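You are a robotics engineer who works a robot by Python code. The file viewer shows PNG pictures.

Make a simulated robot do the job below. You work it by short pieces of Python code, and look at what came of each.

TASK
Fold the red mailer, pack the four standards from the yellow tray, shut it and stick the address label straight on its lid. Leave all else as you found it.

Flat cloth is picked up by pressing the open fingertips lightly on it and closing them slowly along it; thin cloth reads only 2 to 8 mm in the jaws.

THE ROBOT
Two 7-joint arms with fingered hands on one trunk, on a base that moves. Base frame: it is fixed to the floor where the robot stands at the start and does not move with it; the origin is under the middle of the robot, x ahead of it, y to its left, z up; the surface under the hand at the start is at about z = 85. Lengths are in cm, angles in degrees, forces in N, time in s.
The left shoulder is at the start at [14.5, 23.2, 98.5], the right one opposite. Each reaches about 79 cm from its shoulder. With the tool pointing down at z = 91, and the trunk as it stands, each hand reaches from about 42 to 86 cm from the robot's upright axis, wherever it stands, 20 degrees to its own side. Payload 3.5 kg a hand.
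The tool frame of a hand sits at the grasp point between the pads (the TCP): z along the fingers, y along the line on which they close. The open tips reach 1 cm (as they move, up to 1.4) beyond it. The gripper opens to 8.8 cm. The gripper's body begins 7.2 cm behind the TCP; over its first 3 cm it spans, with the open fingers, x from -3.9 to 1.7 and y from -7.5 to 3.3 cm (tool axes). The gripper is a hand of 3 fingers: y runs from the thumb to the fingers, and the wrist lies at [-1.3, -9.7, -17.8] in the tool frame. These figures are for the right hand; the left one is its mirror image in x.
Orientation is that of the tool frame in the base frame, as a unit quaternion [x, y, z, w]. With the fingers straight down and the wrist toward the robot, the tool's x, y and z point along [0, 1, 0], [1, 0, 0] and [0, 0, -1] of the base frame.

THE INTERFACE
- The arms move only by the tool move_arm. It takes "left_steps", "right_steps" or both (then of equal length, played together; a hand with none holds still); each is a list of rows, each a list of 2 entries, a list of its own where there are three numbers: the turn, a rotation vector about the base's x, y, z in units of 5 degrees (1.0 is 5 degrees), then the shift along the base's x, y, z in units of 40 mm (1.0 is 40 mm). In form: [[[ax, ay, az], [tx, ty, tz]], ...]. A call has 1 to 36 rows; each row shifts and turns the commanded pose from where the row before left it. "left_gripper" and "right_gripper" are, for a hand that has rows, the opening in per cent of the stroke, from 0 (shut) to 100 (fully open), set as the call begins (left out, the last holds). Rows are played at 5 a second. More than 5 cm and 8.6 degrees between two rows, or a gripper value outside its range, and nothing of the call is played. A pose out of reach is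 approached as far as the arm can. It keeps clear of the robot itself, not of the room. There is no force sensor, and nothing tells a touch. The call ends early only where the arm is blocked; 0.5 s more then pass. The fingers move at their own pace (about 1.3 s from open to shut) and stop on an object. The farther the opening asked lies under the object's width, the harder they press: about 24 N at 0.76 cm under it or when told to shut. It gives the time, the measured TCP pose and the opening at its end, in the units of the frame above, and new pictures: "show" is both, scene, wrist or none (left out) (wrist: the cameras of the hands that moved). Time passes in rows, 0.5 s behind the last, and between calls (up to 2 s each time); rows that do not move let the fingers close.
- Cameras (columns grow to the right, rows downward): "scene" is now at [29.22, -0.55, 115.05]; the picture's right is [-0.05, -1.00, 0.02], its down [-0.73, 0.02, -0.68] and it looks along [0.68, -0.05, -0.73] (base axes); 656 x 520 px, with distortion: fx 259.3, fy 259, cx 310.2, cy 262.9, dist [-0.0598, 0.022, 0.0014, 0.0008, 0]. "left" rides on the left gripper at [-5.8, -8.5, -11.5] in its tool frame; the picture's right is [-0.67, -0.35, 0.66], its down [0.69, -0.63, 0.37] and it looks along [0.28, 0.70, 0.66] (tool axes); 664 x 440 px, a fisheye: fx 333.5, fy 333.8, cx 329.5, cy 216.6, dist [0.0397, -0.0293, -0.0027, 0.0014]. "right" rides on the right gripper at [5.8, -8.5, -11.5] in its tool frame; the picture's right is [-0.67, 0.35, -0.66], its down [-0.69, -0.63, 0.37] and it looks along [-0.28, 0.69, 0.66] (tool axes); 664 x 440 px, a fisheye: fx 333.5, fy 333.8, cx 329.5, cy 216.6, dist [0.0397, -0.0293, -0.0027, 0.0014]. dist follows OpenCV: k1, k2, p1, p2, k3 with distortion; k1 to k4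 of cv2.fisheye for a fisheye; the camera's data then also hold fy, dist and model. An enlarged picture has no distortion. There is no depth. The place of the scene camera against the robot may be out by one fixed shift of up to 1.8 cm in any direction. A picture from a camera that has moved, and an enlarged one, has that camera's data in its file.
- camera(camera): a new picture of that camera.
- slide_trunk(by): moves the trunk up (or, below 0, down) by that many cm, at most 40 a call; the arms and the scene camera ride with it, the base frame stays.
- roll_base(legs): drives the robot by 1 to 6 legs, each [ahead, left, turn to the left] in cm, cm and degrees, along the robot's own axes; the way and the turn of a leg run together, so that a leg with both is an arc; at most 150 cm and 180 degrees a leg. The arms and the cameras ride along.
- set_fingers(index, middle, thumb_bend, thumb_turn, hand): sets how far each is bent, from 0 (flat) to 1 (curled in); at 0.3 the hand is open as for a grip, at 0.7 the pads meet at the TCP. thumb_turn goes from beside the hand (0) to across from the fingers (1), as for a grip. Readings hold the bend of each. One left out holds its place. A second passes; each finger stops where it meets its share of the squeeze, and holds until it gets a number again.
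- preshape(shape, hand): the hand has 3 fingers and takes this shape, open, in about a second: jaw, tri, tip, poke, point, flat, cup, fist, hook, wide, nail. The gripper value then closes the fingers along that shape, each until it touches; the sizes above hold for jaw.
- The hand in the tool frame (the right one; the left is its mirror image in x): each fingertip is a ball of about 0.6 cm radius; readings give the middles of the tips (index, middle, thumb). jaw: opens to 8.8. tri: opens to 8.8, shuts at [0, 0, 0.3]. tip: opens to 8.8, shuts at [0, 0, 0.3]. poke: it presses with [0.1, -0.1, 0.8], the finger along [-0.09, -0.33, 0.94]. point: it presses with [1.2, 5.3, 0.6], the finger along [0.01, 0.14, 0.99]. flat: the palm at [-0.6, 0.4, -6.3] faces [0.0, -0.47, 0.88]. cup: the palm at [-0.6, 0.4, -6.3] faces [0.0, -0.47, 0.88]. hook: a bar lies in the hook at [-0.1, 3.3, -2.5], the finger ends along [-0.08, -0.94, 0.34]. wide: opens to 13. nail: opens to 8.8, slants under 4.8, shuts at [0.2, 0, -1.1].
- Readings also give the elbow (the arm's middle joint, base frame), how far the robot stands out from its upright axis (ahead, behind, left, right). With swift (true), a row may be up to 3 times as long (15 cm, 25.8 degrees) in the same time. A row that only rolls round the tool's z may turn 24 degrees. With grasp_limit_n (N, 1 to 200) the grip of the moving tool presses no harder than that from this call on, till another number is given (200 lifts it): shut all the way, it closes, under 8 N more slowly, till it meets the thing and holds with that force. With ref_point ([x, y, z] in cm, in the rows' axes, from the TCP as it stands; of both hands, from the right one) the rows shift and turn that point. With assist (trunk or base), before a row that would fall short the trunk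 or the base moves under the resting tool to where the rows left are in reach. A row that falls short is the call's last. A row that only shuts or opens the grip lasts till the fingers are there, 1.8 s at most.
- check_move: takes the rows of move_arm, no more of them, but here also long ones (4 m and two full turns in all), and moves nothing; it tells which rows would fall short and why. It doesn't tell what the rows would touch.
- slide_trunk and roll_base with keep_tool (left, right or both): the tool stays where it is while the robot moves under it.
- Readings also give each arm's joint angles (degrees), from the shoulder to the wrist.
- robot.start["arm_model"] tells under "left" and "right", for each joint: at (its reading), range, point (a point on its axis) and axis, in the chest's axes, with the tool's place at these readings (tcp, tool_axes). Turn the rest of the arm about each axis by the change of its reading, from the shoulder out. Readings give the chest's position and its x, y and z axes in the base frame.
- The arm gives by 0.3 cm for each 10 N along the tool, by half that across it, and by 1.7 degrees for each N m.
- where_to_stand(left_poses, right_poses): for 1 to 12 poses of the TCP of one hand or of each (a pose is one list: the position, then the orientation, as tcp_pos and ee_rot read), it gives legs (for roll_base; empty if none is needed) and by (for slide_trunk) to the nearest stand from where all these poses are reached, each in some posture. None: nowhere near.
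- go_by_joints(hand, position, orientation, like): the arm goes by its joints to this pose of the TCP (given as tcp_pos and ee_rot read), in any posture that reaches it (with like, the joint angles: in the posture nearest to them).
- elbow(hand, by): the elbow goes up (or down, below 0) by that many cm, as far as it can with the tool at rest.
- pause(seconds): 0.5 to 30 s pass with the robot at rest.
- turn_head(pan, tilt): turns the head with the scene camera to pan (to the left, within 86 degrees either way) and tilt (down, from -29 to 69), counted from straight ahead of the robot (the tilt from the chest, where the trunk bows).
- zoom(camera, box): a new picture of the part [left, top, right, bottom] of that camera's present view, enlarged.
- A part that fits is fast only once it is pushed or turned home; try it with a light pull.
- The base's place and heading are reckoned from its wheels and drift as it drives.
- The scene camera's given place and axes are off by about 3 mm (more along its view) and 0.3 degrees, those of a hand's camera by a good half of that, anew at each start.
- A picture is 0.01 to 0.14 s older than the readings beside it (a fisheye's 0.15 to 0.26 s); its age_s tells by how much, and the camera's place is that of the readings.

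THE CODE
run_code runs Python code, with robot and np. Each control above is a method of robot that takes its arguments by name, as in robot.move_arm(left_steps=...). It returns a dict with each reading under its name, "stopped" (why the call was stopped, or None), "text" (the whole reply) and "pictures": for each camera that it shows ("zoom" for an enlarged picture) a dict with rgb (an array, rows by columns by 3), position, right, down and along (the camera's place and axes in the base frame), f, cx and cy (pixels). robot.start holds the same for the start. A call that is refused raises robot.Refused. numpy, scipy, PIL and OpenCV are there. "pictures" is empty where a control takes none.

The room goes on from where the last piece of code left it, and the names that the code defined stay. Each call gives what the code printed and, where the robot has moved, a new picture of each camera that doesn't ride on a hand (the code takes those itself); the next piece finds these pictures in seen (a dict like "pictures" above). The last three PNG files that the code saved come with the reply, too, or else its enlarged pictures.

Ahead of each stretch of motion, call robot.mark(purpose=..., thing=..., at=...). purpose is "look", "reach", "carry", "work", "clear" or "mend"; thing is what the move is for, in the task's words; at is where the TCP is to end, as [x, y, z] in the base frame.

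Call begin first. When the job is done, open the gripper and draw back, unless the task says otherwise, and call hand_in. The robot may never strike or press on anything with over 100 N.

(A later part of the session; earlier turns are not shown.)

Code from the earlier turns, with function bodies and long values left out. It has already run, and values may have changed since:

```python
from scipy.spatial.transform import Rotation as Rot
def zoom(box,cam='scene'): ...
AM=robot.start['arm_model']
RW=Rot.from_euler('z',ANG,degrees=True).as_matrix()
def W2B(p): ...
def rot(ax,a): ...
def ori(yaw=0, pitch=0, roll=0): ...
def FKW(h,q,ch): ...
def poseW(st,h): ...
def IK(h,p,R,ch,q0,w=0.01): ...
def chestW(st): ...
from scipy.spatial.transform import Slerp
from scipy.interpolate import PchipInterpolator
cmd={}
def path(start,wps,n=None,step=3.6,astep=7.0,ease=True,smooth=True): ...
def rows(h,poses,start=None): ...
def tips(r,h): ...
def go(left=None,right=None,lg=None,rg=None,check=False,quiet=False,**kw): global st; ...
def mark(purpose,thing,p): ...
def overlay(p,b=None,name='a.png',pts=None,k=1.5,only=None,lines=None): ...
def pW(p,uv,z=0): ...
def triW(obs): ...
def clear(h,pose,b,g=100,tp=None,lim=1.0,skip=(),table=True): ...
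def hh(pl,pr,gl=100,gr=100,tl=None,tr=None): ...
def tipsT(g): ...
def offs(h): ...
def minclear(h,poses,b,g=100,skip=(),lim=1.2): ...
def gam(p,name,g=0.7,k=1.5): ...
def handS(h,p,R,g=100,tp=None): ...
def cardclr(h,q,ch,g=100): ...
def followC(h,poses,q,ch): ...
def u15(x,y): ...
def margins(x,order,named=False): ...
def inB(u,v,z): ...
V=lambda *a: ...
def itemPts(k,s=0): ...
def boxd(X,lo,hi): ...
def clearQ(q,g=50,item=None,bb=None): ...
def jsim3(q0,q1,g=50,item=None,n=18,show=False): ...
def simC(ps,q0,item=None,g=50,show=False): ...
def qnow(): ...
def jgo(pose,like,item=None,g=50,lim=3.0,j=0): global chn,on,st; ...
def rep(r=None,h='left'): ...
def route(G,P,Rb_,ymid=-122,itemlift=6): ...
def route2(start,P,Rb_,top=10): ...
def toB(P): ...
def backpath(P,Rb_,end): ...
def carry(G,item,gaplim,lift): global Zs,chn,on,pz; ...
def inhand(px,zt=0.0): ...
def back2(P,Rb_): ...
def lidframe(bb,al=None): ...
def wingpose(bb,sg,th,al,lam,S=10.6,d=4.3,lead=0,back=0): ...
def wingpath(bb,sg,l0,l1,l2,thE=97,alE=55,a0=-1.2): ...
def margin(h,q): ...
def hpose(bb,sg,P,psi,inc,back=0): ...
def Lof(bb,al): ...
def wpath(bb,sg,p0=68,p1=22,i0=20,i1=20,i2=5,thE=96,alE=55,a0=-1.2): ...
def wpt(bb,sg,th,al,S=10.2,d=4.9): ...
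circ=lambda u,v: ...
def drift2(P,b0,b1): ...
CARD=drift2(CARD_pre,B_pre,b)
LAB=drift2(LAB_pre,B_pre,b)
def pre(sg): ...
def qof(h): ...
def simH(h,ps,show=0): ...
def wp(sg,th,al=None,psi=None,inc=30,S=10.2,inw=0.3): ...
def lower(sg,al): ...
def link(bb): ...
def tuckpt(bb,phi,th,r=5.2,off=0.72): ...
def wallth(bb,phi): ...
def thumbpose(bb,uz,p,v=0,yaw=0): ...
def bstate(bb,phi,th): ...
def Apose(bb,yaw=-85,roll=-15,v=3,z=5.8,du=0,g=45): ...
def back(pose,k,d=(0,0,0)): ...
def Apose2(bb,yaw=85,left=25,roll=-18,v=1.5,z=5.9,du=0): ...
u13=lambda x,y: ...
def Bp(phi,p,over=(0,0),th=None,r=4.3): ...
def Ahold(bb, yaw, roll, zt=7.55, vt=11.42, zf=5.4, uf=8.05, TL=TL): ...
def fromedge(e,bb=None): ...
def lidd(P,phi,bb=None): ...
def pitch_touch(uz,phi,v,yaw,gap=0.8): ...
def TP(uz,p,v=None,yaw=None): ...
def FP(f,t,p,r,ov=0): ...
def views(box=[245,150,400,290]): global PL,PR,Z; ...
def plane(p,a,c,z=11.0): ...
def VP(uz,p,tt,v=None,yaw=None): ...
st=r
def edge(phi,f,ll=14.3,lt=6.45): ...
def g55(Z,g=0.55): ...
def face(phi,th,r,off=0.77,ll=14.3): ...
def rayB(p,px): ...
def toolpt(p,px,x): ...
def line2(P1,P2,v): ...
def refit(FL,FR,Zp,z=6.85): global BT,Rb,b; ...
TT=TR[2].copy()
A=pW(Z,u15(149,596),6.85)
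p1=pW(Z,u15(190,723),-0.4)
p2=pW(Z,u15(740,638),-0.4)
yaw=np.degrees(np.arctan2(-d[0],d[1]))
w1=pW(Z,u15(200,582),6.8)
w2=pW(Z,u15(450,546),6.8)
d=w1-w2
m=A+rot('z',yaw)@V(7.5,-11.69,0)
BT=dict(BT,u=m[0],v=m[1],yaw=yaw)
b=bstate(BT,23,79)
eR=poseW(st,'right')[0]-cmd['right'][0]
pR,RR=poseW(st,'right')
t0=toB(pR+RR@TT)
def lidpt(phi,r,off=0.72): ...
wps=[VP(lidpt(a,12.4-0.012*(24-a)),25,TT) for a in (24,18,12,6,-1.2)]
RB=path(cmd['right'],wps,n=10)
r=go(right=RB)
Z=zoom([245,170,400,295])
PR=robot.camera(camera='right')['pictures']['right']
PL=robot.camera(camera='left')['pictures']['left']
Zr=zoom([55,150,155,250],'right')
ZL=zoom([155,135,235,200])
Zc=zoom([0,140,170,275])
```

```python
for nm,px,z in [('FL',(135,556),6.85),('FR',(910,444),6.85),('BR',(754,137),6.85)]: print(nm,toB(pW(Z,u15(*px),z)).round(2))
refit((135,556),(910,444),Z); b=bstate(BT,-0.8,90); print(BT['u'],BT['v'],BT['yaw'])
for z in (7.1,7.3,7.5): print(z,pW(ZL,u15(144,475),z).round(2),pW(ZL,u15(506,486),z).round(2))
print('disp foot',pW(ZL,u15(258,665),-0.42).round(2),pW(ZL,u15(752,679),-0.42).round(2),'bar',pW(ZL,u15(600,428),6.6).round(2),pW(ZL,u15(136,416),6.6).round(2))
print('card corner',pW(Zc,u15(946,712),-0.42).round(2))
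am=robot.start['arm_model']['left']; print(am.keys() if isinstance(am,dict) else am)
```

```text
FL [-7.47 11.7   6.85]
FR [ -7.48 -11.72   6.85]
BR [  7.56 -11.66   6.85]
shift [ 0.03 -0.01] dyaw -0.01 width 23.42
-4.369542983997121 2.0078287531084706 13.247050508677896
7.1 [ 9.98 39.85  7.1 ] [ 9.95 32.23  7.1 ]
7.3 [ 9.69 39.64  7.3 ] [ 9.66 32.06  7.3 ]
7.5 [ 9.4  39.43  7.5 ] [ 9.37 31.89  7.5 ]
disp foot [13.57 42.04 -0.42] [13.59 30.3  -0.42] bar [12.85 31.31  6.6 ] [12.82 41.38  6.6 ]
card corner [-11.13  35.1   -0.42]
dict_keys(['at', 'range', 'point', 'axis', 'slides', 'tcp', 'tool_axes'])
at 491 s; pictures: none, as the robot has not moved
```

```python
print(AM['left']['range'],AM['right']['range'])
ch=chestW(st); oL=offs('left')
def Rlab(lyaw,psi,tilt):
    # pinch on a sheet whose long axis heads lyaw; the sheet leaves the pinch tilted down by tilt
    return rot('z',lyaw)@rot('v',tilt)@ori(psi,90)
rng=np.random.default_rng(0)
def sols(h,P,n=40):
    lo,hi=np.array(AM[h]['range']).T; out=[]
    for i in range(n):
        q,e=IK(h,P[0]-offs(h),P[1],ch,rng.uniform(lo,hi),w=0.001)
        if e<0.1: out.append((margin(h,q),cardclr(h,q,ch,20),q,FKW(h,q,ch)[2][3]))
    return sorted(out,key=lambda t:-t[0])
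G=(V(10.5,35.3,7.3),Rlab(0,27,27))
nm,C,Rr=handS('left',*G,10); print('lowest',sorted([(round(float(c[2]-r_),1),n) for n,c,r_ in zip(nm,C,Rr)])[:4])
for m,cc,q,el in sols('left',G)[:8]: print(round(m),round(cc,1),q.round(),el.round())
print('place')
for psi in (27,):
    Pp=(inB(-5.0,-2.7,8.6),Rlab(BT['yaw'],psi,27))
    for m,cc,q,el in sols('left',Pp)[:8]: print(round(m),round(cc,1),q.round(),el.round())
```

```text
[[-66.0, 170.0], [-23.0, 147.0], [-147.0, 147.0], [2.0, 144.0], [-164.0, 164.0], [-164.0, 164.0], [-172.0, 172.0]] [[-66.0, 170.0], [-23.0, 147.0], [-147.0, 147.0], [2.0, 144.0], [-164.0, 164.0], [-164.0, 164.0], [-172.0, 172.0]]
lowest [(0.4, 'cam'), (1.5, 'wrist'), (3.6, 'wrist'), (3.8, 'cam')]
65 1.4 [ 51.  42. -41.  79. -32. -64. 106.] [-34.  41.   9.]
64 1.4 [ 49.  41. -38.  79. -34. -63. 104.] [-35.  41.   8.]
61 1.4 [ 47.  38. -33.  79. -37. -59. 100.] [-35.  40.   7.]
55 1.4 [ 58.  49. -57.  79. -22. -73. 117.] [-33.  43.  13.]
54 1.4 [ 44.  31. -22.  78. -45. -51.  92.] [-36.  38.   4.]
54 1.4 [ 59.  49. -58.  79. -21. -74. 118.] [-33.  43.  13.]
53 1.4 [ 43.  30. -20.  78. -47. -49.  90.] [-36.  37.   4.]
48 1.4 [  57.   48.  -54.   79.  116.   72. -104.] [-33.  43.  12.]
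place
12 26.0 [  56.  -11.  -57.   75.  -24. -134.  111.] [-35.  14.   4.]
11 23.6 [  64.   -6.  -66.   75.    4. -153.  130.] [-32.  15.   7.]
8 28.7 [  50.  -15.  -50.   74.  -41. -122.  102.] [-38.  13.   3.]
6 29.8 [  48.  -17.  -48.   74.  -47. -118.   99.] [-39.  12.   2.]
6 30.0 [  47.  -17.  -47.   74.  -48. -117.   99.] [-39.  12.   2.]
6 26.9 [  54.  -12.  -54.   74.   56.  130. -166.] [-36.  14.   4.]
4 31.2 [  45.  -19.  -45.   74.   52.  113. -157.] [-40.  12.   2.]
3 31.7 [  44.  -20.  -44.   74.  -56. -111.   96.] [-40.  11.   2.]
at 491 s; pictures: none, as the robot has not moved
```

```python
CARD=CARD+V(0,0.35,0)
def best(h,P,seeds):
    out=[]
    for s in seeds:
        q,e=IK(h,P[0]-offs(h),P[1],ch,s,w=0.001)
        if e<0.1: out.append((margin(h,q),cardclr(h,q,ch,20),q))
    return max(out,key=lambda t:t[0]) if out else None
seeds=[[51,42,-41,79,-32,-64,106],[56,-5,-57,75,-24,-134,111],[64,0,-66,75,4,-140,130],[75,10,-75,80,20,-150,140]]
for vg,psi in ((35.3,27),(34.3,24),(33.6,22),(33.6,18)):
  for tilt in (27,35):
    G=(V(10.5,vg,7.3),Rlab(0,psi,tilt)); g=best('left',G,seeds)
    Pp=(inB(-5.0,-2.0+vg-36,8.6),Rlab(BT['yaw'],psi,tilt)); p=best('left',Pp,seeds)
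    print(vg,psi,tilt,'card',round(g[1],1),'place',None if p is None else (round(p[0]),p[2].round()))
def pose7(P): return [float(x) for x in W2B(P[0])]+[float(x) for x in Rot.from_matrix(RW@P[1]).as_quat()]
for yawb in (BT['yaw'],0):
    Pp=(inB(-5.0,-3.5,8.6),Rlab(yawb,24,27))
    print(yawb,best('left',Pp,seeds)[0],robot.where_to_stand(left_poses=[pose7(Pp),pose7((Pp[0]+V(0,0,5),Pp[1]))])['text'][:300])
```

```text
35.3 27 27 card 1.7 place (13, array([  63.,   -7.,  -65.,   75.,    0., -151.,  127.]))
35.3 27 35 card 1.1 place (13, array([  63.,   -7.,  -61.,   78.,    5., -151.,  122.]))
34.3 24 27 card 1.9 place (15, array([  64.,   -7.,  -66.,   75.,    1., -149.,  128.]))
34.3 24 35 card 1.3 place (15, array([  64.,   -7.,  -62.,   78.,    6., -149.,  123.]))
33.6 22 27 card 2.0 place (16, array([  65.,   -7.,  -66.,   75.,    1., -147.,  128.]))
33.6 22 35 card 1.5 place (15, array([  66.,   -7.,  -63.,   78.,    9., -149.,  125.]))
33.6 18 27 card 1.3 place (19, array([  65.,   -4.,  -68.,   79.,    1., -145.,  128.]))
33.6 18 35 card 0.9 place (18, array([  65.,   -5.,  -64.,   82.,    7., -146.,  124.]))
13.247050508677896 15.2556994215783 legs: [[7.5, -15.0, 0.0]]
by: 0.0
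0 23.65313918229276 legs: [[7.5, -7.5, 0.0]]
by: 10.0
at 491 s; pictures: scene
```

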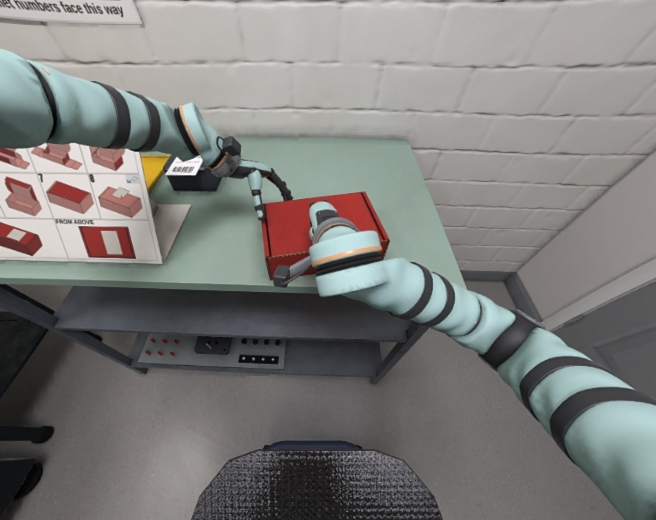

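```python
PSI,TILT=29,27
Pp=(inB(-4.9,-2.3,8.4),Rlab(BT['yaw'],PSI,TILT)); Ph=(Pp[0]+V(0,0,6),Pp[1])
print(ch)
def chS(du,dv,dyaw=0):
    base=V(-61.4,0.7,0); Rz=rot('z',dyaw); return (base+Rz@(ch[0]-base)+V(du,dv,0),Rz@ch[1])
for hd,pt in ((75,5),(65,5),(85,15)):
    Bq=(inB(4.5,-2,7.9),ori(hd,pt)); print(hd,pt,hh(Pp,Bq,5,6),hh(Ph,Bq,5,6),robot.where_to_stand(left_poses=[pose7(Pp),pose7(Ph)],right_poses=[pose7(Bq)])['text'][:100].replace('\n',' '))
Bq=(inB(4.5,-2,7.9),ori(70,8))
for du,dv,dy in ((5,-16,0),(5,-20,0),(7,-18,0),(5,-20,6),(7,-22,8)):
    c2=chS(du,dv,dy); out=[]
    for h,P,sd in (('left',Pp,seeds),('right',Bq,[[70,40,-50,90,60,-90,100],[60,22,-46,120,39,-120,100]])):
        o=[]
        for s in sd:
            q,e=IK(h,P[0]-offs(h),P[1],c2,s,w=0.001); o.append((round(e,1),-round(margin(h,q)),q.round().tolist()))
        out.append(min(o))
    print(du,dv,dy,out)
print([k for k in st.keys()])
```

```text
(array([-58.15,   1.02,  25.28]), array([[ 0.98, -0.05,  0.19],
       [ 0.05,  1.  ,  0.01],
       [-0.19, -0.  ,  0.98]]))
75 5 (np.float64(4.1), 'palm', 'cam') (np.float64(0.3), 'idx', 'cam') legs: [[15.0, -15.0, 0.0]] by: 0.0
65 5 (np.float64(3.4), 'palm', 'cam') (np.float64(-1.6), 'idx', 'cam') legs: [[15.0, -15.0, 0.0]] by: 0.0
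85 15 (np.float64(4.7), 'palm', 'cam') (np.float64(3.7), 'palm', 'cam') legs: [[15.0, -15.0, 0.0]] by: 0.0
5 -16 0 [(np.float64(0.0), -28, [40.0, 16.0, -58.0, 114.0, -24.0, -136.0, 102.0]), (np.float64(0.0), -44, [91.0, 21.0, -63.0, 70.0, 97.0, -59.0, 13.0])]
5 -20 0 [(np.float64(0.0), -25, [36.0, 22.0, -54.0, 119.0, -28.0, -129.0, 97.0]), (np.float64(0.0), -37, [95.0, 14.0, -66.0, 60.0, 99.0, -56.0, 10.0])]
7 -18 0 [(np.float64(0.0), -24, [35.0, 18.0, -56.0, 120.0, -31.0, -131.0, 96.0]), (np.float64(0.0), -42, [91.0, 19.0, -63.0, 72.0, 93.0, -60.0, 18.0])]
5 -20 6 [(np.float64(0.0), -30, [39.0, 17.0, -56.0, 114.0, -30.0, -124.0, 96.0]), (np.float64(0.0), -46, [90.0, 23.0, -62.0, 71.0, 92.0, -60.0, 19.0])]
7 -22 8 [(np.float64(0.0), -26, [36.0, 18.0, -56.0, 118.0, -33.0, -120.0, 92.0]), (np.float64(0.0), -47, [88.0, 24.0, -61.0, 76.0, 87.0, -62.0, 26.0])]
['stopped', 'text', 't', 'left_tcp_pos', 'left_ee_rot', 'left_finger_gap', 'left_shape', 'left_bend', 'left_fingertips', 'left_joint angles', 'left_elbow', 'right_tcp_pos', 'right_ee_rot', 'right_finger_gap', 'right_shape', 'right_bend', 'right_fingertips', 'right_joint angles', 'right_elbow', "right joints allow a turn about the tool's z of", 'trunk travel left (down, up)', 'robot x, y, heading', 'stands out', 'chest position', 'chest axes', 'head pan, tilt', 'pictures']
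at 491 s; pictures: scene
```

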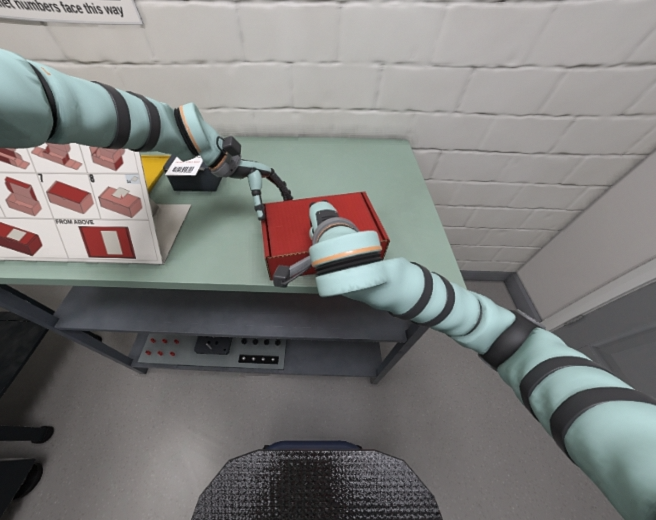

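```python
eL=V(0.1,0,-0.1)
RG=Rlab(0,PSI,TILT); G=(V(10.6,35.7,7.65),RG)
hd=V(np.cos(np.radians(PSI)),np.sin(np.radians(PSI)),0)
PG=(G[0]-3.6*hd+V(0,-0.5,0.2),RG)
A0=cmd['left']; Rm=Slerp([0,1],Rot.from_matrix([A0[1],RG])); print(np.degrees(Rot.from_matrix(RG@A0[1].T).magnitude()))
wA=[(A0[0]+V(0.8,1.2,3.0),Rm(0.06).as_matrix()),(V(3.0,19.0,13.0),Rm(0.38).as_matrix()),(V(4.8,27.0,11.2),Rm(0.78).as_matrix()),(V(6.0,31.3,8.6),Rm(0.96).as_matrix()),PG]
LA=path(A0,wA,n=22)
for g in (100,60,28): print(g,minclear('left',LA[:(5 if g==100 else 22)],b,g,lim=1.0))
Q=simH('left',LA,3)
B0=cmd['right']; BW=(V(-0.5,4.5,17),ori(70,8)); Rm=Slerp([0,1],Rot.from_matrix([B0[1],BW[1]]))
RB=[B0]*8+path(B0,[(B0[0]+V(0,0,2.5),Rm(0.05).as_matrix()),BW],n=14)
simH('right',RB,4); print([hh(a,c,60,6)[0] for a,c in list(zip(LA,RB))[::3]])
go(LA,RB,check=True)
```

```text
106.13536510362695
100 {}
60 {'idxtip/B': (0.91, 0), 'idxtip/L': (0.91, 0)}
28 {'idx/B': (0.99, 0), 'idxtip/B': (0.69, 0), 'mid/B': (0.69, 0), 'midtip/B': (0.22, 0), 'idx/L': (0.99, 0), 'idxtip/L': (0.69, 0), 'mid/L': (0.69, 0), 'midtip/L': (0.22, 0)}
left 22 err 2.0 margin 2 dq 57.0 card 2.6 end [ 103.   46. -132.   88.   30. -108.  168.]
    0 [-0.4 12.1  8.7] [ 122.   43. -134.   70.   -8.   46.  149.] [-27.  33.  38.]
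    3 [ 1.2 14.9 11.8] [ 132.   46. -141.   81.   -8.   27.  158.] [-29.  33.  43.]
    6 [ 2.5 17.7 12.9] [ 136.   49. -145.   89.  -14.    8.  170.] [-31.  34.  44.]
    9 [ 3.4 20.5 12.9] [ 136.   53. -141.   99.   40.  -24.  127.] [-31.  36.  44.]
    12 [ 4.  23.3 12.4] [ 130.   55. -136.  105.   32.  -51.  140.] [-31.  37.  42.]
    15 [ 4.6 26.2 11.5] [ 123.   54. -135.  106.   30.  -75.  152.] [-29.  37.  39.]
    18 [ 5.4 29.3  9.8] [ 113.   50. -133.  101.   31.  -98.  162.] [-27.  37.  34.]
    21 [ 7.5 33.5  7.8] [ 103.   46. -132.   88.   30. -108.  168.] [-26.  37.  29.]
right 22 err 0.0 margin 22 dq 8.0 card 26.6 end [ 80.  23. -24.  74. 100. -99.  12.]
    0 [-9.2  2.6  8.2] [  57.   21.  -46.  120.   39. -122.  100.] [-28. -26.   7.]
    4 [-9.2  2.6  8.2] [  57.   21.  -46.  120.   39. -122.  100.] [-28. -26.   7.]
    8 [-9.2  2.6  9.7] [  59.   21.  -44.  121.   43. -123.   99.] [-28. -26.   7.]
    12 [-8.4  2.7 13.9] [  65.   28.  -35.  119.   61. -110.   77.] [-25. -28.  11.]
    16 [-5.7  3.3 16.2] [ 70.  30. -29. 105.  79. -98.  48.] [-24. -28.  14.]
    20 [-1.2  4.3 17. ] [ 79.  24. -24.  78.  98. -98.  16.] [-22. -24.  18.]
[np.float64(9.8), np.float64(12.4), np.float64(13.0), np.float64(10.4), np.float64(9.8), np.float64(10.7), np.float64(14.1), np.float64(18.9)]
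22 rows: left hand would fall short: row 8, 9, 10, 11, 12, 13 (row 8: joint 3, 7 at its end (1 is at the shoulder); short by 0.7 cm and 4.0 degrees; another posture of the arm reaches the last pose; with assist the robot looks for a place from which the rows are in reach)
left fingertips at the last pose, as now bent (base frame): [[71.8, 22.1, 97.4], [71.9, 23.4, 97.7], [67.6, 24.2, 88.7]]
right fingertips at the last pose, as now bent (base frame): [[51.4, 0.9, 102.2], [52.5, 0.0, 102.1], [50.6, -0.8, 102.0]]
at 491 s; pictures: scene
```

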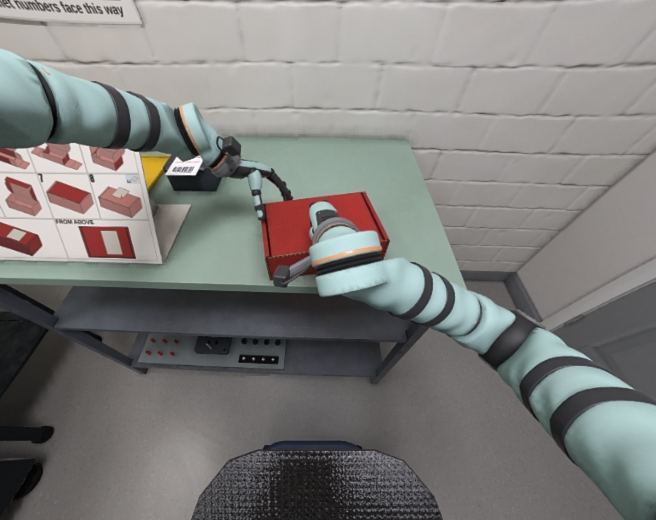

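```python
oL=offs('left')
W1=(A0[0]+V(0.8,1.8,4.0),A0[1]); q1,e=IK('left',W1[0]-oL,W1[1],ch,qof('left'),w=0.05); print(q1.round())
def jpath(qa,qb,h='left',g=100,n=13,show=True):
    o=offs(h); res=[]
    for t in np.linspace(0,1,n):
        q=qa*(1-t)+qb*t; p,R,pts=FKW(h,q,ch); p=p+o
        c=clear(h,(p,R),b,g,lim=3); res.append((p,R))
        if show: print(round(t,2),p.round(1),'elb',pts[3].round(),'card',round(cardclr(h,q,ch,g),1),'box',min(c.values()) if c else '', 'hh',hh((p,R),poseW(st,'right'),g,6)[0])
    return res
for seed in ([58,45,-57,85,-22,-75,117],[75,50,-85,90,0,-95,135]):
    q2,e=IK('left',PG[0]-oL,PG[1],ch,seed,w=0.05); print(q2.round(),e); J=jpath(q1,q2)
    qs=followC('left',[(p-oL,R) for p,R in jpath(q1,q2,n=25,show=False)[1:]],q1,ch); print('rows along it:',qs[-1][0].round(),round(max(e for _,e in qs),2),round(min(margin('left',q) for q,_ in qs)))
```

```text
[ 122.   44. -134.   65.  -11.   55.  147.]
[ 55.  49. -54.  89. -19. -82. 113.] 0.0012268396244564672
0.0 [ 0.1 13.5 11.2] elb [-27.  33.  38.] card 5.9 box  hh 11.3
0.08 [ 1.2 12.1  7.9] elb [-26.  34.  36.] card 6.2 box 0.8 hh 10.7
0.17 [ 2.5 10.7  5.3] elb [-26.  34.  33.] card 6.9 box -0.77 hh 10.5
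0.25 [3.7 9.6 3.4] elb [-25.  35.  31.] card 7.2 box -0.8 hh 8.9
0.33 [5.1 9.  2.2] elb [-25.  36.  28.] card 7.4 box -0.62 hh 7.6
0.42 [6.6 9.  1.7] elb [-26.  37.  26.] card 7.5 box -0.62 hh 6.9
0.5 [8.  9.8 1.8] elb [-26.  38.  24.] card 7.5 box -0.97 hh 6.6
0.58 [ 9.3 11.5  2.4] elb [-27.  39.  21.] card 7.3 box -2.2 hh 6.9
0.67 [10.3 14.3  3.2] elb [-28.  40.  19.] card 7.0 box -2.29 hh 7.7
0.75 [10.8 18.   4.3] elb [-29.  41.  17.] card 6.7 box -1.52 hh 9.2
0.83 [10.7 22.5  5.4] elb [-31.  42.  15.] card 6.2 box 0.09 hh 11.2
0.92 [ 9.6 27.8  6.6] elb [-32.  42.  13.] card 5.6 box 1.51 hh 13.9
1.0 [ 7.5 33.5  7.8] elb [-34.  43.  12.] card 2.6 box 1.17 hh 17.2
rows along it: [ 65.  54. -71.  89.  -9. -90. 125.] 0.0 15
[ 74.  55. -85.  89.   0. -96. 135.] 0.00024734354867936374
0.0 [ 0.1 13.5 11.2] elb [-27.  33.  38.] card 5.9 box  hh 11.3
0.08 [ 2.  13.3  8.5] elb [-26.  34.  36.] card 5.6 box 1.7 hh 11.8
0.17 [ 3.9 13.4  6.3] elb [-26.  35.  35.] card 5.4 box -0.11 hh 12.4
0.25 [ 5.8 13.7  4.7] elb [-26.  36.  33.] card 5.4 box 0.22 hh 11.4
0.33 [ 7.5 14.3  3.6] elb [-26.  36.  31.] card 5.4 box 1.94 hh 10.7
0.42 [ 9.  15.4  2.9] elb [-26.  37.  30.] card 5.3 box 0.71 hh 10.3
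0.5 [10.2 16.9  2.7] elb [-26.  38.  28.] card 5.2 box -0.03 hh 10.4
0.58 [11.1 18.9  2.8] elb [-27.  39.  26.] card 5.2 box -0.35 hh 10.8
0.67 [11.5 21.3  3.3] elb [-27.  40.  25.] card 5.1 box -0.27 hh 11.5
0.75 [11.4 24.1  4.1] elb [-28.  41.  23.] card 5.1 box 0.16 hh 12.6
0.83 [10.7 27.1  5.2] elb [-29.  42.  22.] card 5.0 box 0.89 hh 13.9
0.92 [ 9.4 30.3  6.4] elb [-30.  43.  21.] card 3.9 box 1.68 hh 15.4
1.0 [ 7.5 33.5  7.8] elb [-31.  44.  19.] card 2.6 box 1.18 hh 17.2
rows along it: [  82.   55.  -97.   89.    7. -100.  143.] 0.0 14
at 491 s; pictures: none, as the robot has not moved
```

```python
q2,e=IK('left',PG[0]-oL,PG[1],ch,[58,45,-57,85,-22,-75,117],w=0.05)
q0=qof('left')
def cand(qm_off,zs,vs,us,n=24):
    J=jpath(q0,q2,n=201,show=False)
    t=np.r_[0.5,np.ones(n-2),0.5].cumsum(); t/=t[-1]
    s=np.interp(t,[0,0.12,0.9,1],[0,0.03,0.97,1])
    K=[0,0.12,0.35,0.6,0.85,1]
    P=PchipInterpolator(K,np.array([A0[0],A0[0]+V(0.9,1.0,3.0),V(us[0],vs[0],zs[0]),V(us[1],vs[1],zs[1]),V(5.8,30.0,8.8),PG[0]]))(t)
    return [(P[i],J[int(round(s[i]*200))][1] if i<n-1 else RG) for i in range(n)]
for zs,vs,us in (((11.5,11),(16.5,22),(4,6)),((11.5,10.5),(15.5,20.5),(7,9)),((11,10),(15,19),(9,10.5))):
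    LA=cand(0,zs,vs,us); print(minclear('left',LA[1:],b,60,lim=1.2)); Q=simH('left',LA)
LA=cand(0,(11.5,10.5),(15.5,20.5),(7,9)); Q=simH('left',LA,3); go(LA,check=True)
```

```text
{'cam/table': (1.18, 22)}
left 24 err 0.0 margin 14 dq 11.0 card 2.6 end [ 70.  55. -79.  89.  -4. -94. 130.]
{'cam/table': (1.18, 22)}
left 24 err 0.0 margin 14 dq 11.0 card 2.6 end [ 68.  54. -75.  89.  -6. -92. 128.]
{'cam/table': (1.18, 22)}
left 24 err 0.0 margin 14 dq 11.0 card 2.6 end [ 67.  54. -74.  89.  -7. -91. 127.]
left 24 err 0.0 margin 14 dq 11.0 card 2.6 end [ 68.  54. -75.  89.  -6. -92. 128.]
    0 [-0.7 11.8  7.9] [ 120.   43. -133.   69.   -8.   48.  148.] [-26.  33.  37.]
    3 [ 0.8 13.  10.5] [ 121.   46. -131.   68.   -9.   47.  144.] [-27.  34.  38.]
    6 [ 5.3 14.5 11.4] [ 115.   49. -123.   65.   -8.   38.  133.] [-27.  36.  36.]
    9 [ 7.8 16.5 11.4] [ 108.   56. -111.   73.   -5.   17.  125.] [-28.  40.  33.]
    12 [ 8.9 19.1 10.8] [ 94.  62. -93.  84.  -8.  -8. 122.] [-30.  44.  29.]
    15 [ 8.3 23.  10.1] [ 82.  65. -84.  94. -12. -39. 127.] [-32.  46.  25.]
    18 [ 6.1 28.5  9.1] [ 73.  64. -80. 101.  -9. -70. 129.] [-33.  47.  22.]
    21 [ 6.4 32.2  8.3] [ 68.  56. -75.  94.  -5. -92. 128.] [-32.  45.  18.]
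24 rows: every row is in reach
left fingertips at the last pose, as now bent (base frame): [[71.8, 22.1, 97.4], [71.9, 23.5, 97.7], [67.6, 24.2, 88.7]]
at 491 s; pictures: scene
```

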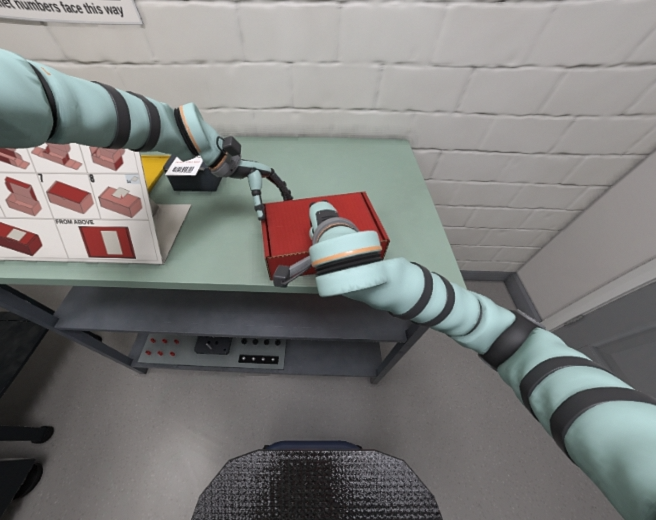

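```python
LA=cand(0,(12.0,11.8),(16.5,22),(4,6)); print(minclear('left',LA[1:],b,100,lim=1.2)); simH('left',LA)
RB=[B0]*10+path(B0,[(B0[0]+V(0,0,2.5),Rm(0.05).as_matrix()),BW],n=14)
print([hh(a,c,100,6)[0] for a,c in list(zip(LA,RB))[::3]])
t=robot.check_move(left_steps=rows('left',LA),right_steps=rows('right',RB))['text']; print(t[:200])
if 'every row is in reach' in t:
    mark('reach','address label',LA[-1][0])
    r=go(LA,RB)
    ZL=zoom([150,125,250,215]); gam(ZL,'z.png',0.9,1.5)
    PL=robot.camera(camera='left')['pictures']['left']; overlay(PL,None,'l.png',pts=np.vstack([tips(st,'left'),LAB]))
    PR=robot.camera(camera='right')['pictures']['right']; gam(PR,'r.png',0.7,1.5)
```

```text
{'cam/table': (1.18, 22)}
left 24 err 0.0 margin 14 dq 11.0 card 2.6 end [ 71.  55. -80.  89.  -3. -94. 132.]
[np.float64(9.7), np.float64(11.3), np.float64(14.2), np.float64(16.6), np.float64(16.0), np.float64(15.4), np.float64(16.7), np.float64(18.0)]
every row is in reach
left fingertips at the last pose, as now bent (base frame): [[71.8, 22.1, 97.4], [71.9, 23.4, 97.7], [67.6, 24.2, 88.7]]
right fingertips at the last pose, as now bent (base fram
left tcp [ 7.42 33.6   7.7 ] err [-0.03  0.15 -0.15] aerr [-0.   0.1 -0.5] gap 8.46 bend [0.32, 0.3, 0.33, 0.97] elbow [-32.  44.  17.] q [ 67.  54. -74.  89.  -7. -91. 128.]
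    tips [[9.99, 33.27, 11.83], [9.62, 34.57, 12.29], [5.22, 33.57, 3.28]]
right tcp [-0.21  4.54 16.95] err [ 0.29  0.04 -0.05] aerr [ 0.1  0.3 -0.4] gap 0.59 bend [0.68, 0.67, 0.67, 1.0] elbow [-22. -25.  20.] q [ 82.  26. -28.  73. 102. -95.  11.]
    tips [[-0.41, 5.48, 16.77], [0.94, 4.98, 16.67], [-0.49, 3.61, 16.66]]
t 496.7 chest [-57.97   1.08  25.21]
at 497 s; pictures: scene, z.png, l.png, r.png
```

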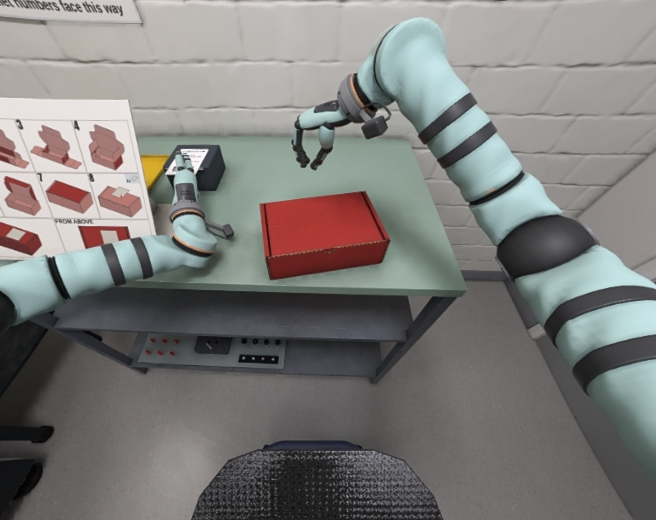

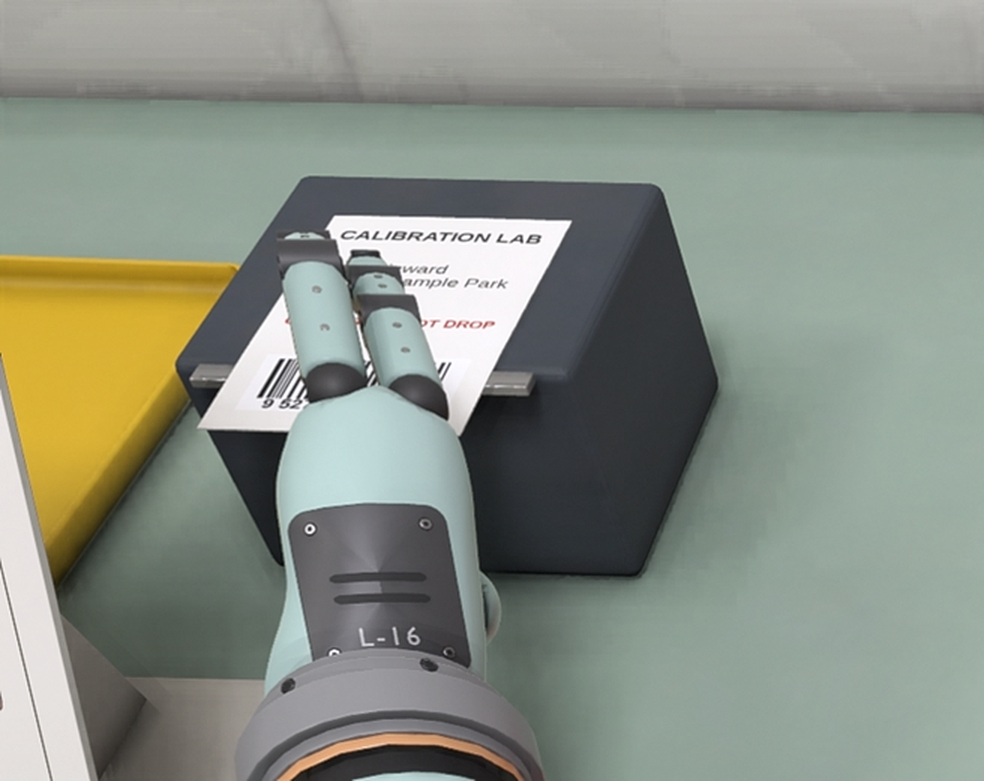

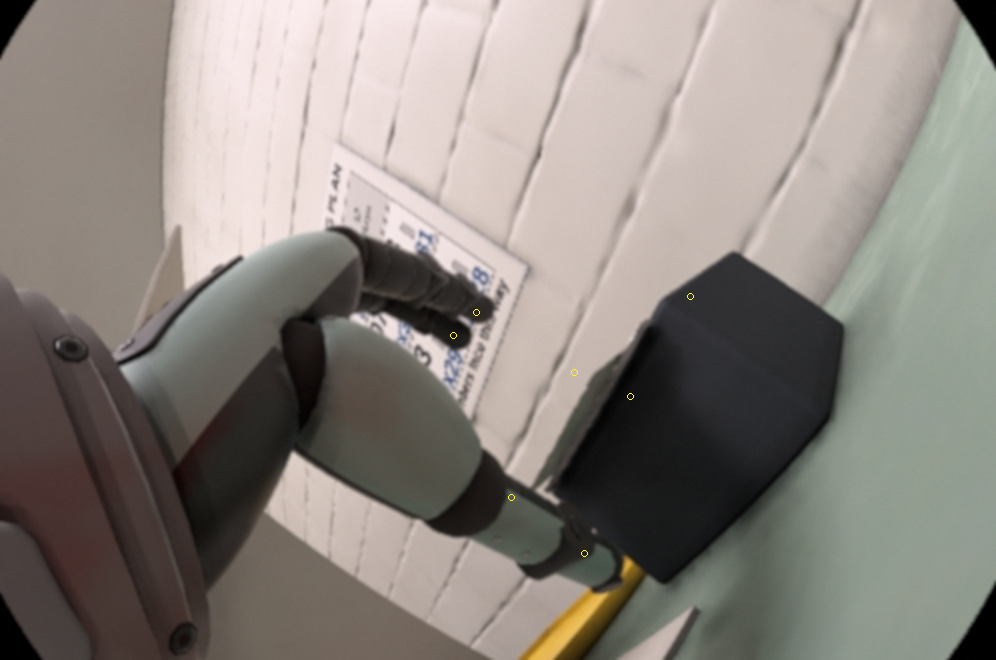

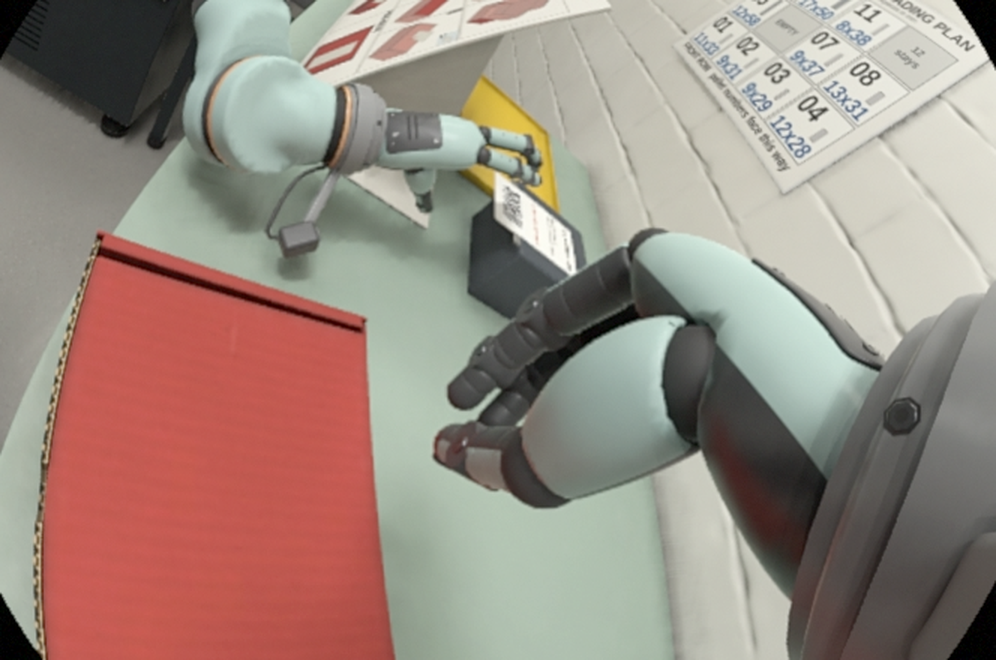

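```python
Zl=zoom([320,190,470,340],'left'); gam(Zl,'l.png',0.6,1.5)
Zr=zoom([300,100,410,210],'right'); gam(Zr,'r.png',0.8,1.5)
Z=zoom([250,180,400,290]); gam(Z,'z.png',0.7,1.5)
```

```text
at 497 s; pictures: l.png, r.png, z.png
```

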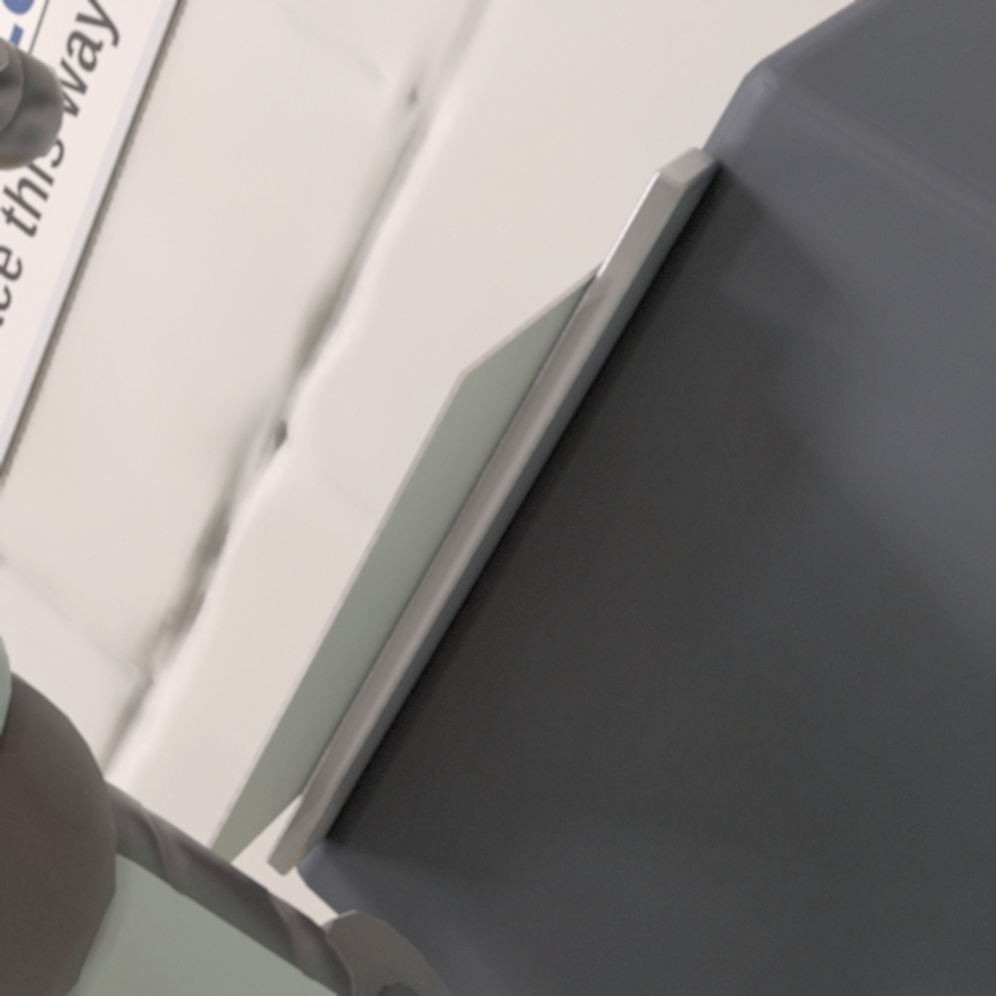

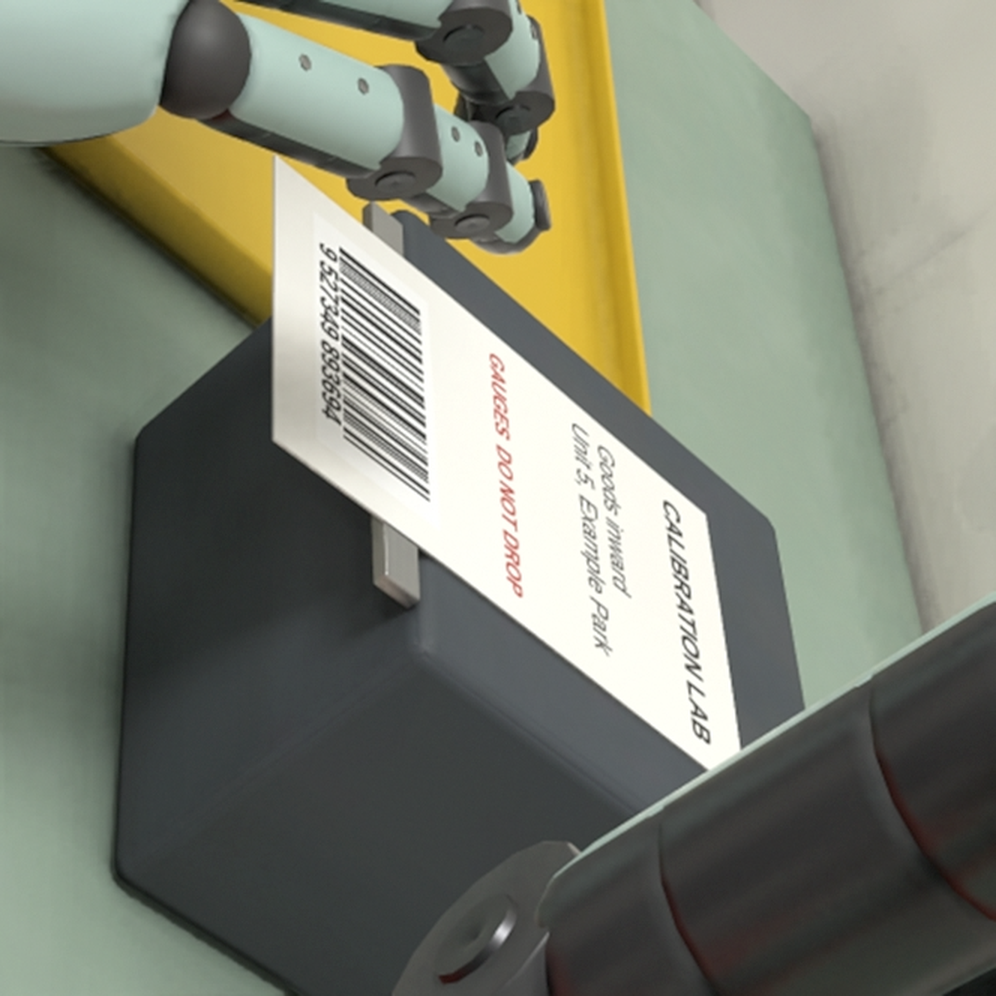

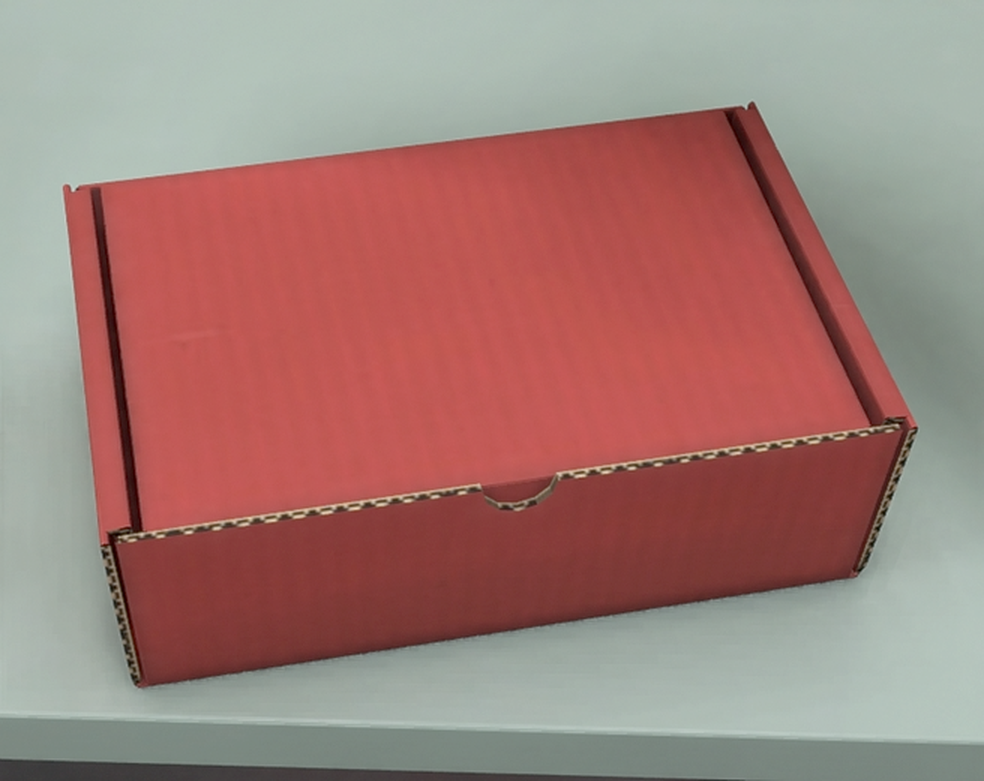

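```python
for nm,obs in [('NR',[(ZL,(460,435)),(Zl,(463,372)),(Zr,(273,441))]),('NR l+s',[(ZL,(460,435)),(Zl,(463,372))]),('NR l+r',[(Zl,(463,372)),(Zr,(273,441))]),('NL',[(ZL,(197,428)),(Zr,(275,156))]),('FL',[(ZL,(331,215)),(Zr,(706,514))]),('bar',[(ZL,(529,388)),(Zl,(660,170)),(Zr,(380,575))])]:
    X,e=triW([(p,u15(*a)) for p,a in obs]); print(nm,X.round(2),np.round(e,2))
print('FR',pW(ZL,u15(571,221),7.0).round(2),'FL',pW(ZL,u15(331,215),7.0).round(2))
print(tips(st,'left').tolist())
refit((100,545),(918,428),Z)
```

```text
NR [10.36 32.5   6.82] [0.05 0.05 0.02]
NR l+s [10.36 32.51  6.83] [0.05 0.05]
NR l+r [10.35 32.53  6.81] [0.02 0.02]
NL [10.32 40.08  6.87] [0. 0.]
FL [21.99 40.38  6.87] [0.02 0.02]
bar [12.74 31.24  6.81] [0.08 0.04 0.04]
FR [21.71 32.48  7.  ] FL [21.71 40.22  7.  ]
[[9.99, 33.27, 11.83], [9.62, 34.57, 12.29], [5.22, 33.57, 3.28]]
shift [ 0.   -0.02] dyaw -0.09 width 23.44
at 497 s; pictures: none, as the robot has not moved
```

```python
LAB=np.array([[10.36,32.5,6.85],[10.32,40.08,6.85],[21.99,40.3,6.87],[22.0,32.65,6.87]])
eL=poseW(st,'left')[0]-cmd['left'][0]
RG=Rlab(0.7,PSI,TILT); PT=V(0.05,-0.05,0.3)
G=(V(11.55,36.0,7.15)-RG@PT-eL,RG)
LA=path(cmd['left'],[G],n=6); Q=simH('left',LA)
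print(minclear('left',[(p+eL,R) for p,R in LA],b,22,lim=1.0),(G[0]+eL+(tipsT(22)*[-1,1,1])@RG.T).round(2).tolist())
mark('reach','address label',G[0])
r=go(LA,lg=22)
Zl=zoom([290,200,440,350],'left'); overlay(g55(Zl,0.6),None,'l.png',pts=tips(st,'left'))
Zr=zoom([280,90,400,210],'right'); gam(Zr,'r.png',0.8,1.5)
```

```text
left 6 err 0.0 margin 43 dq 3.0 card 1.6 end [ 70.  51. -76.  76.  -9. -83. 129.]
{'cam/table': (0.63, 5)} [[12.54, 35.54, 8.47], [11.97, 36.8, 8.79], [10.78, 35.9, 5.75]]
left tcp [11.55 35.76  7.03] err [ 0.15  0.09 -0.42] aerr [-0.2 -0.  -0.2] gap 1.86 bend [0.64, 0.63, 0.62, 1.0] elbow [-30.  42.  17.] q [ 70.  50. -75.  75. -10. -82. 129.]
    tips [[12.57, 35.55, 8.01], [11.97, 36.65, 8.39], [11.01, 35.81, 5.73]]
right tcp [-0.18  4.53 16.93] err [ 0.32  0.03 -0.07] aerr [ 0.1  0.2 -0.4] gap 0.59 bend [0.68, 0.67, 0.67, 1.0] elbow [-22. -25.  20.] q [ 82.  26. -28.  74. 102. -94.  11.]
    tips [[-0.37, 5.47, 16.75], [0.98, 4.97, 16.65], [-0.45, 3.6, 16.64]]
t 498.4 chest [-57.93   1.09  25.21]
at 498 s; pictures: scene, l.png, r.png
```

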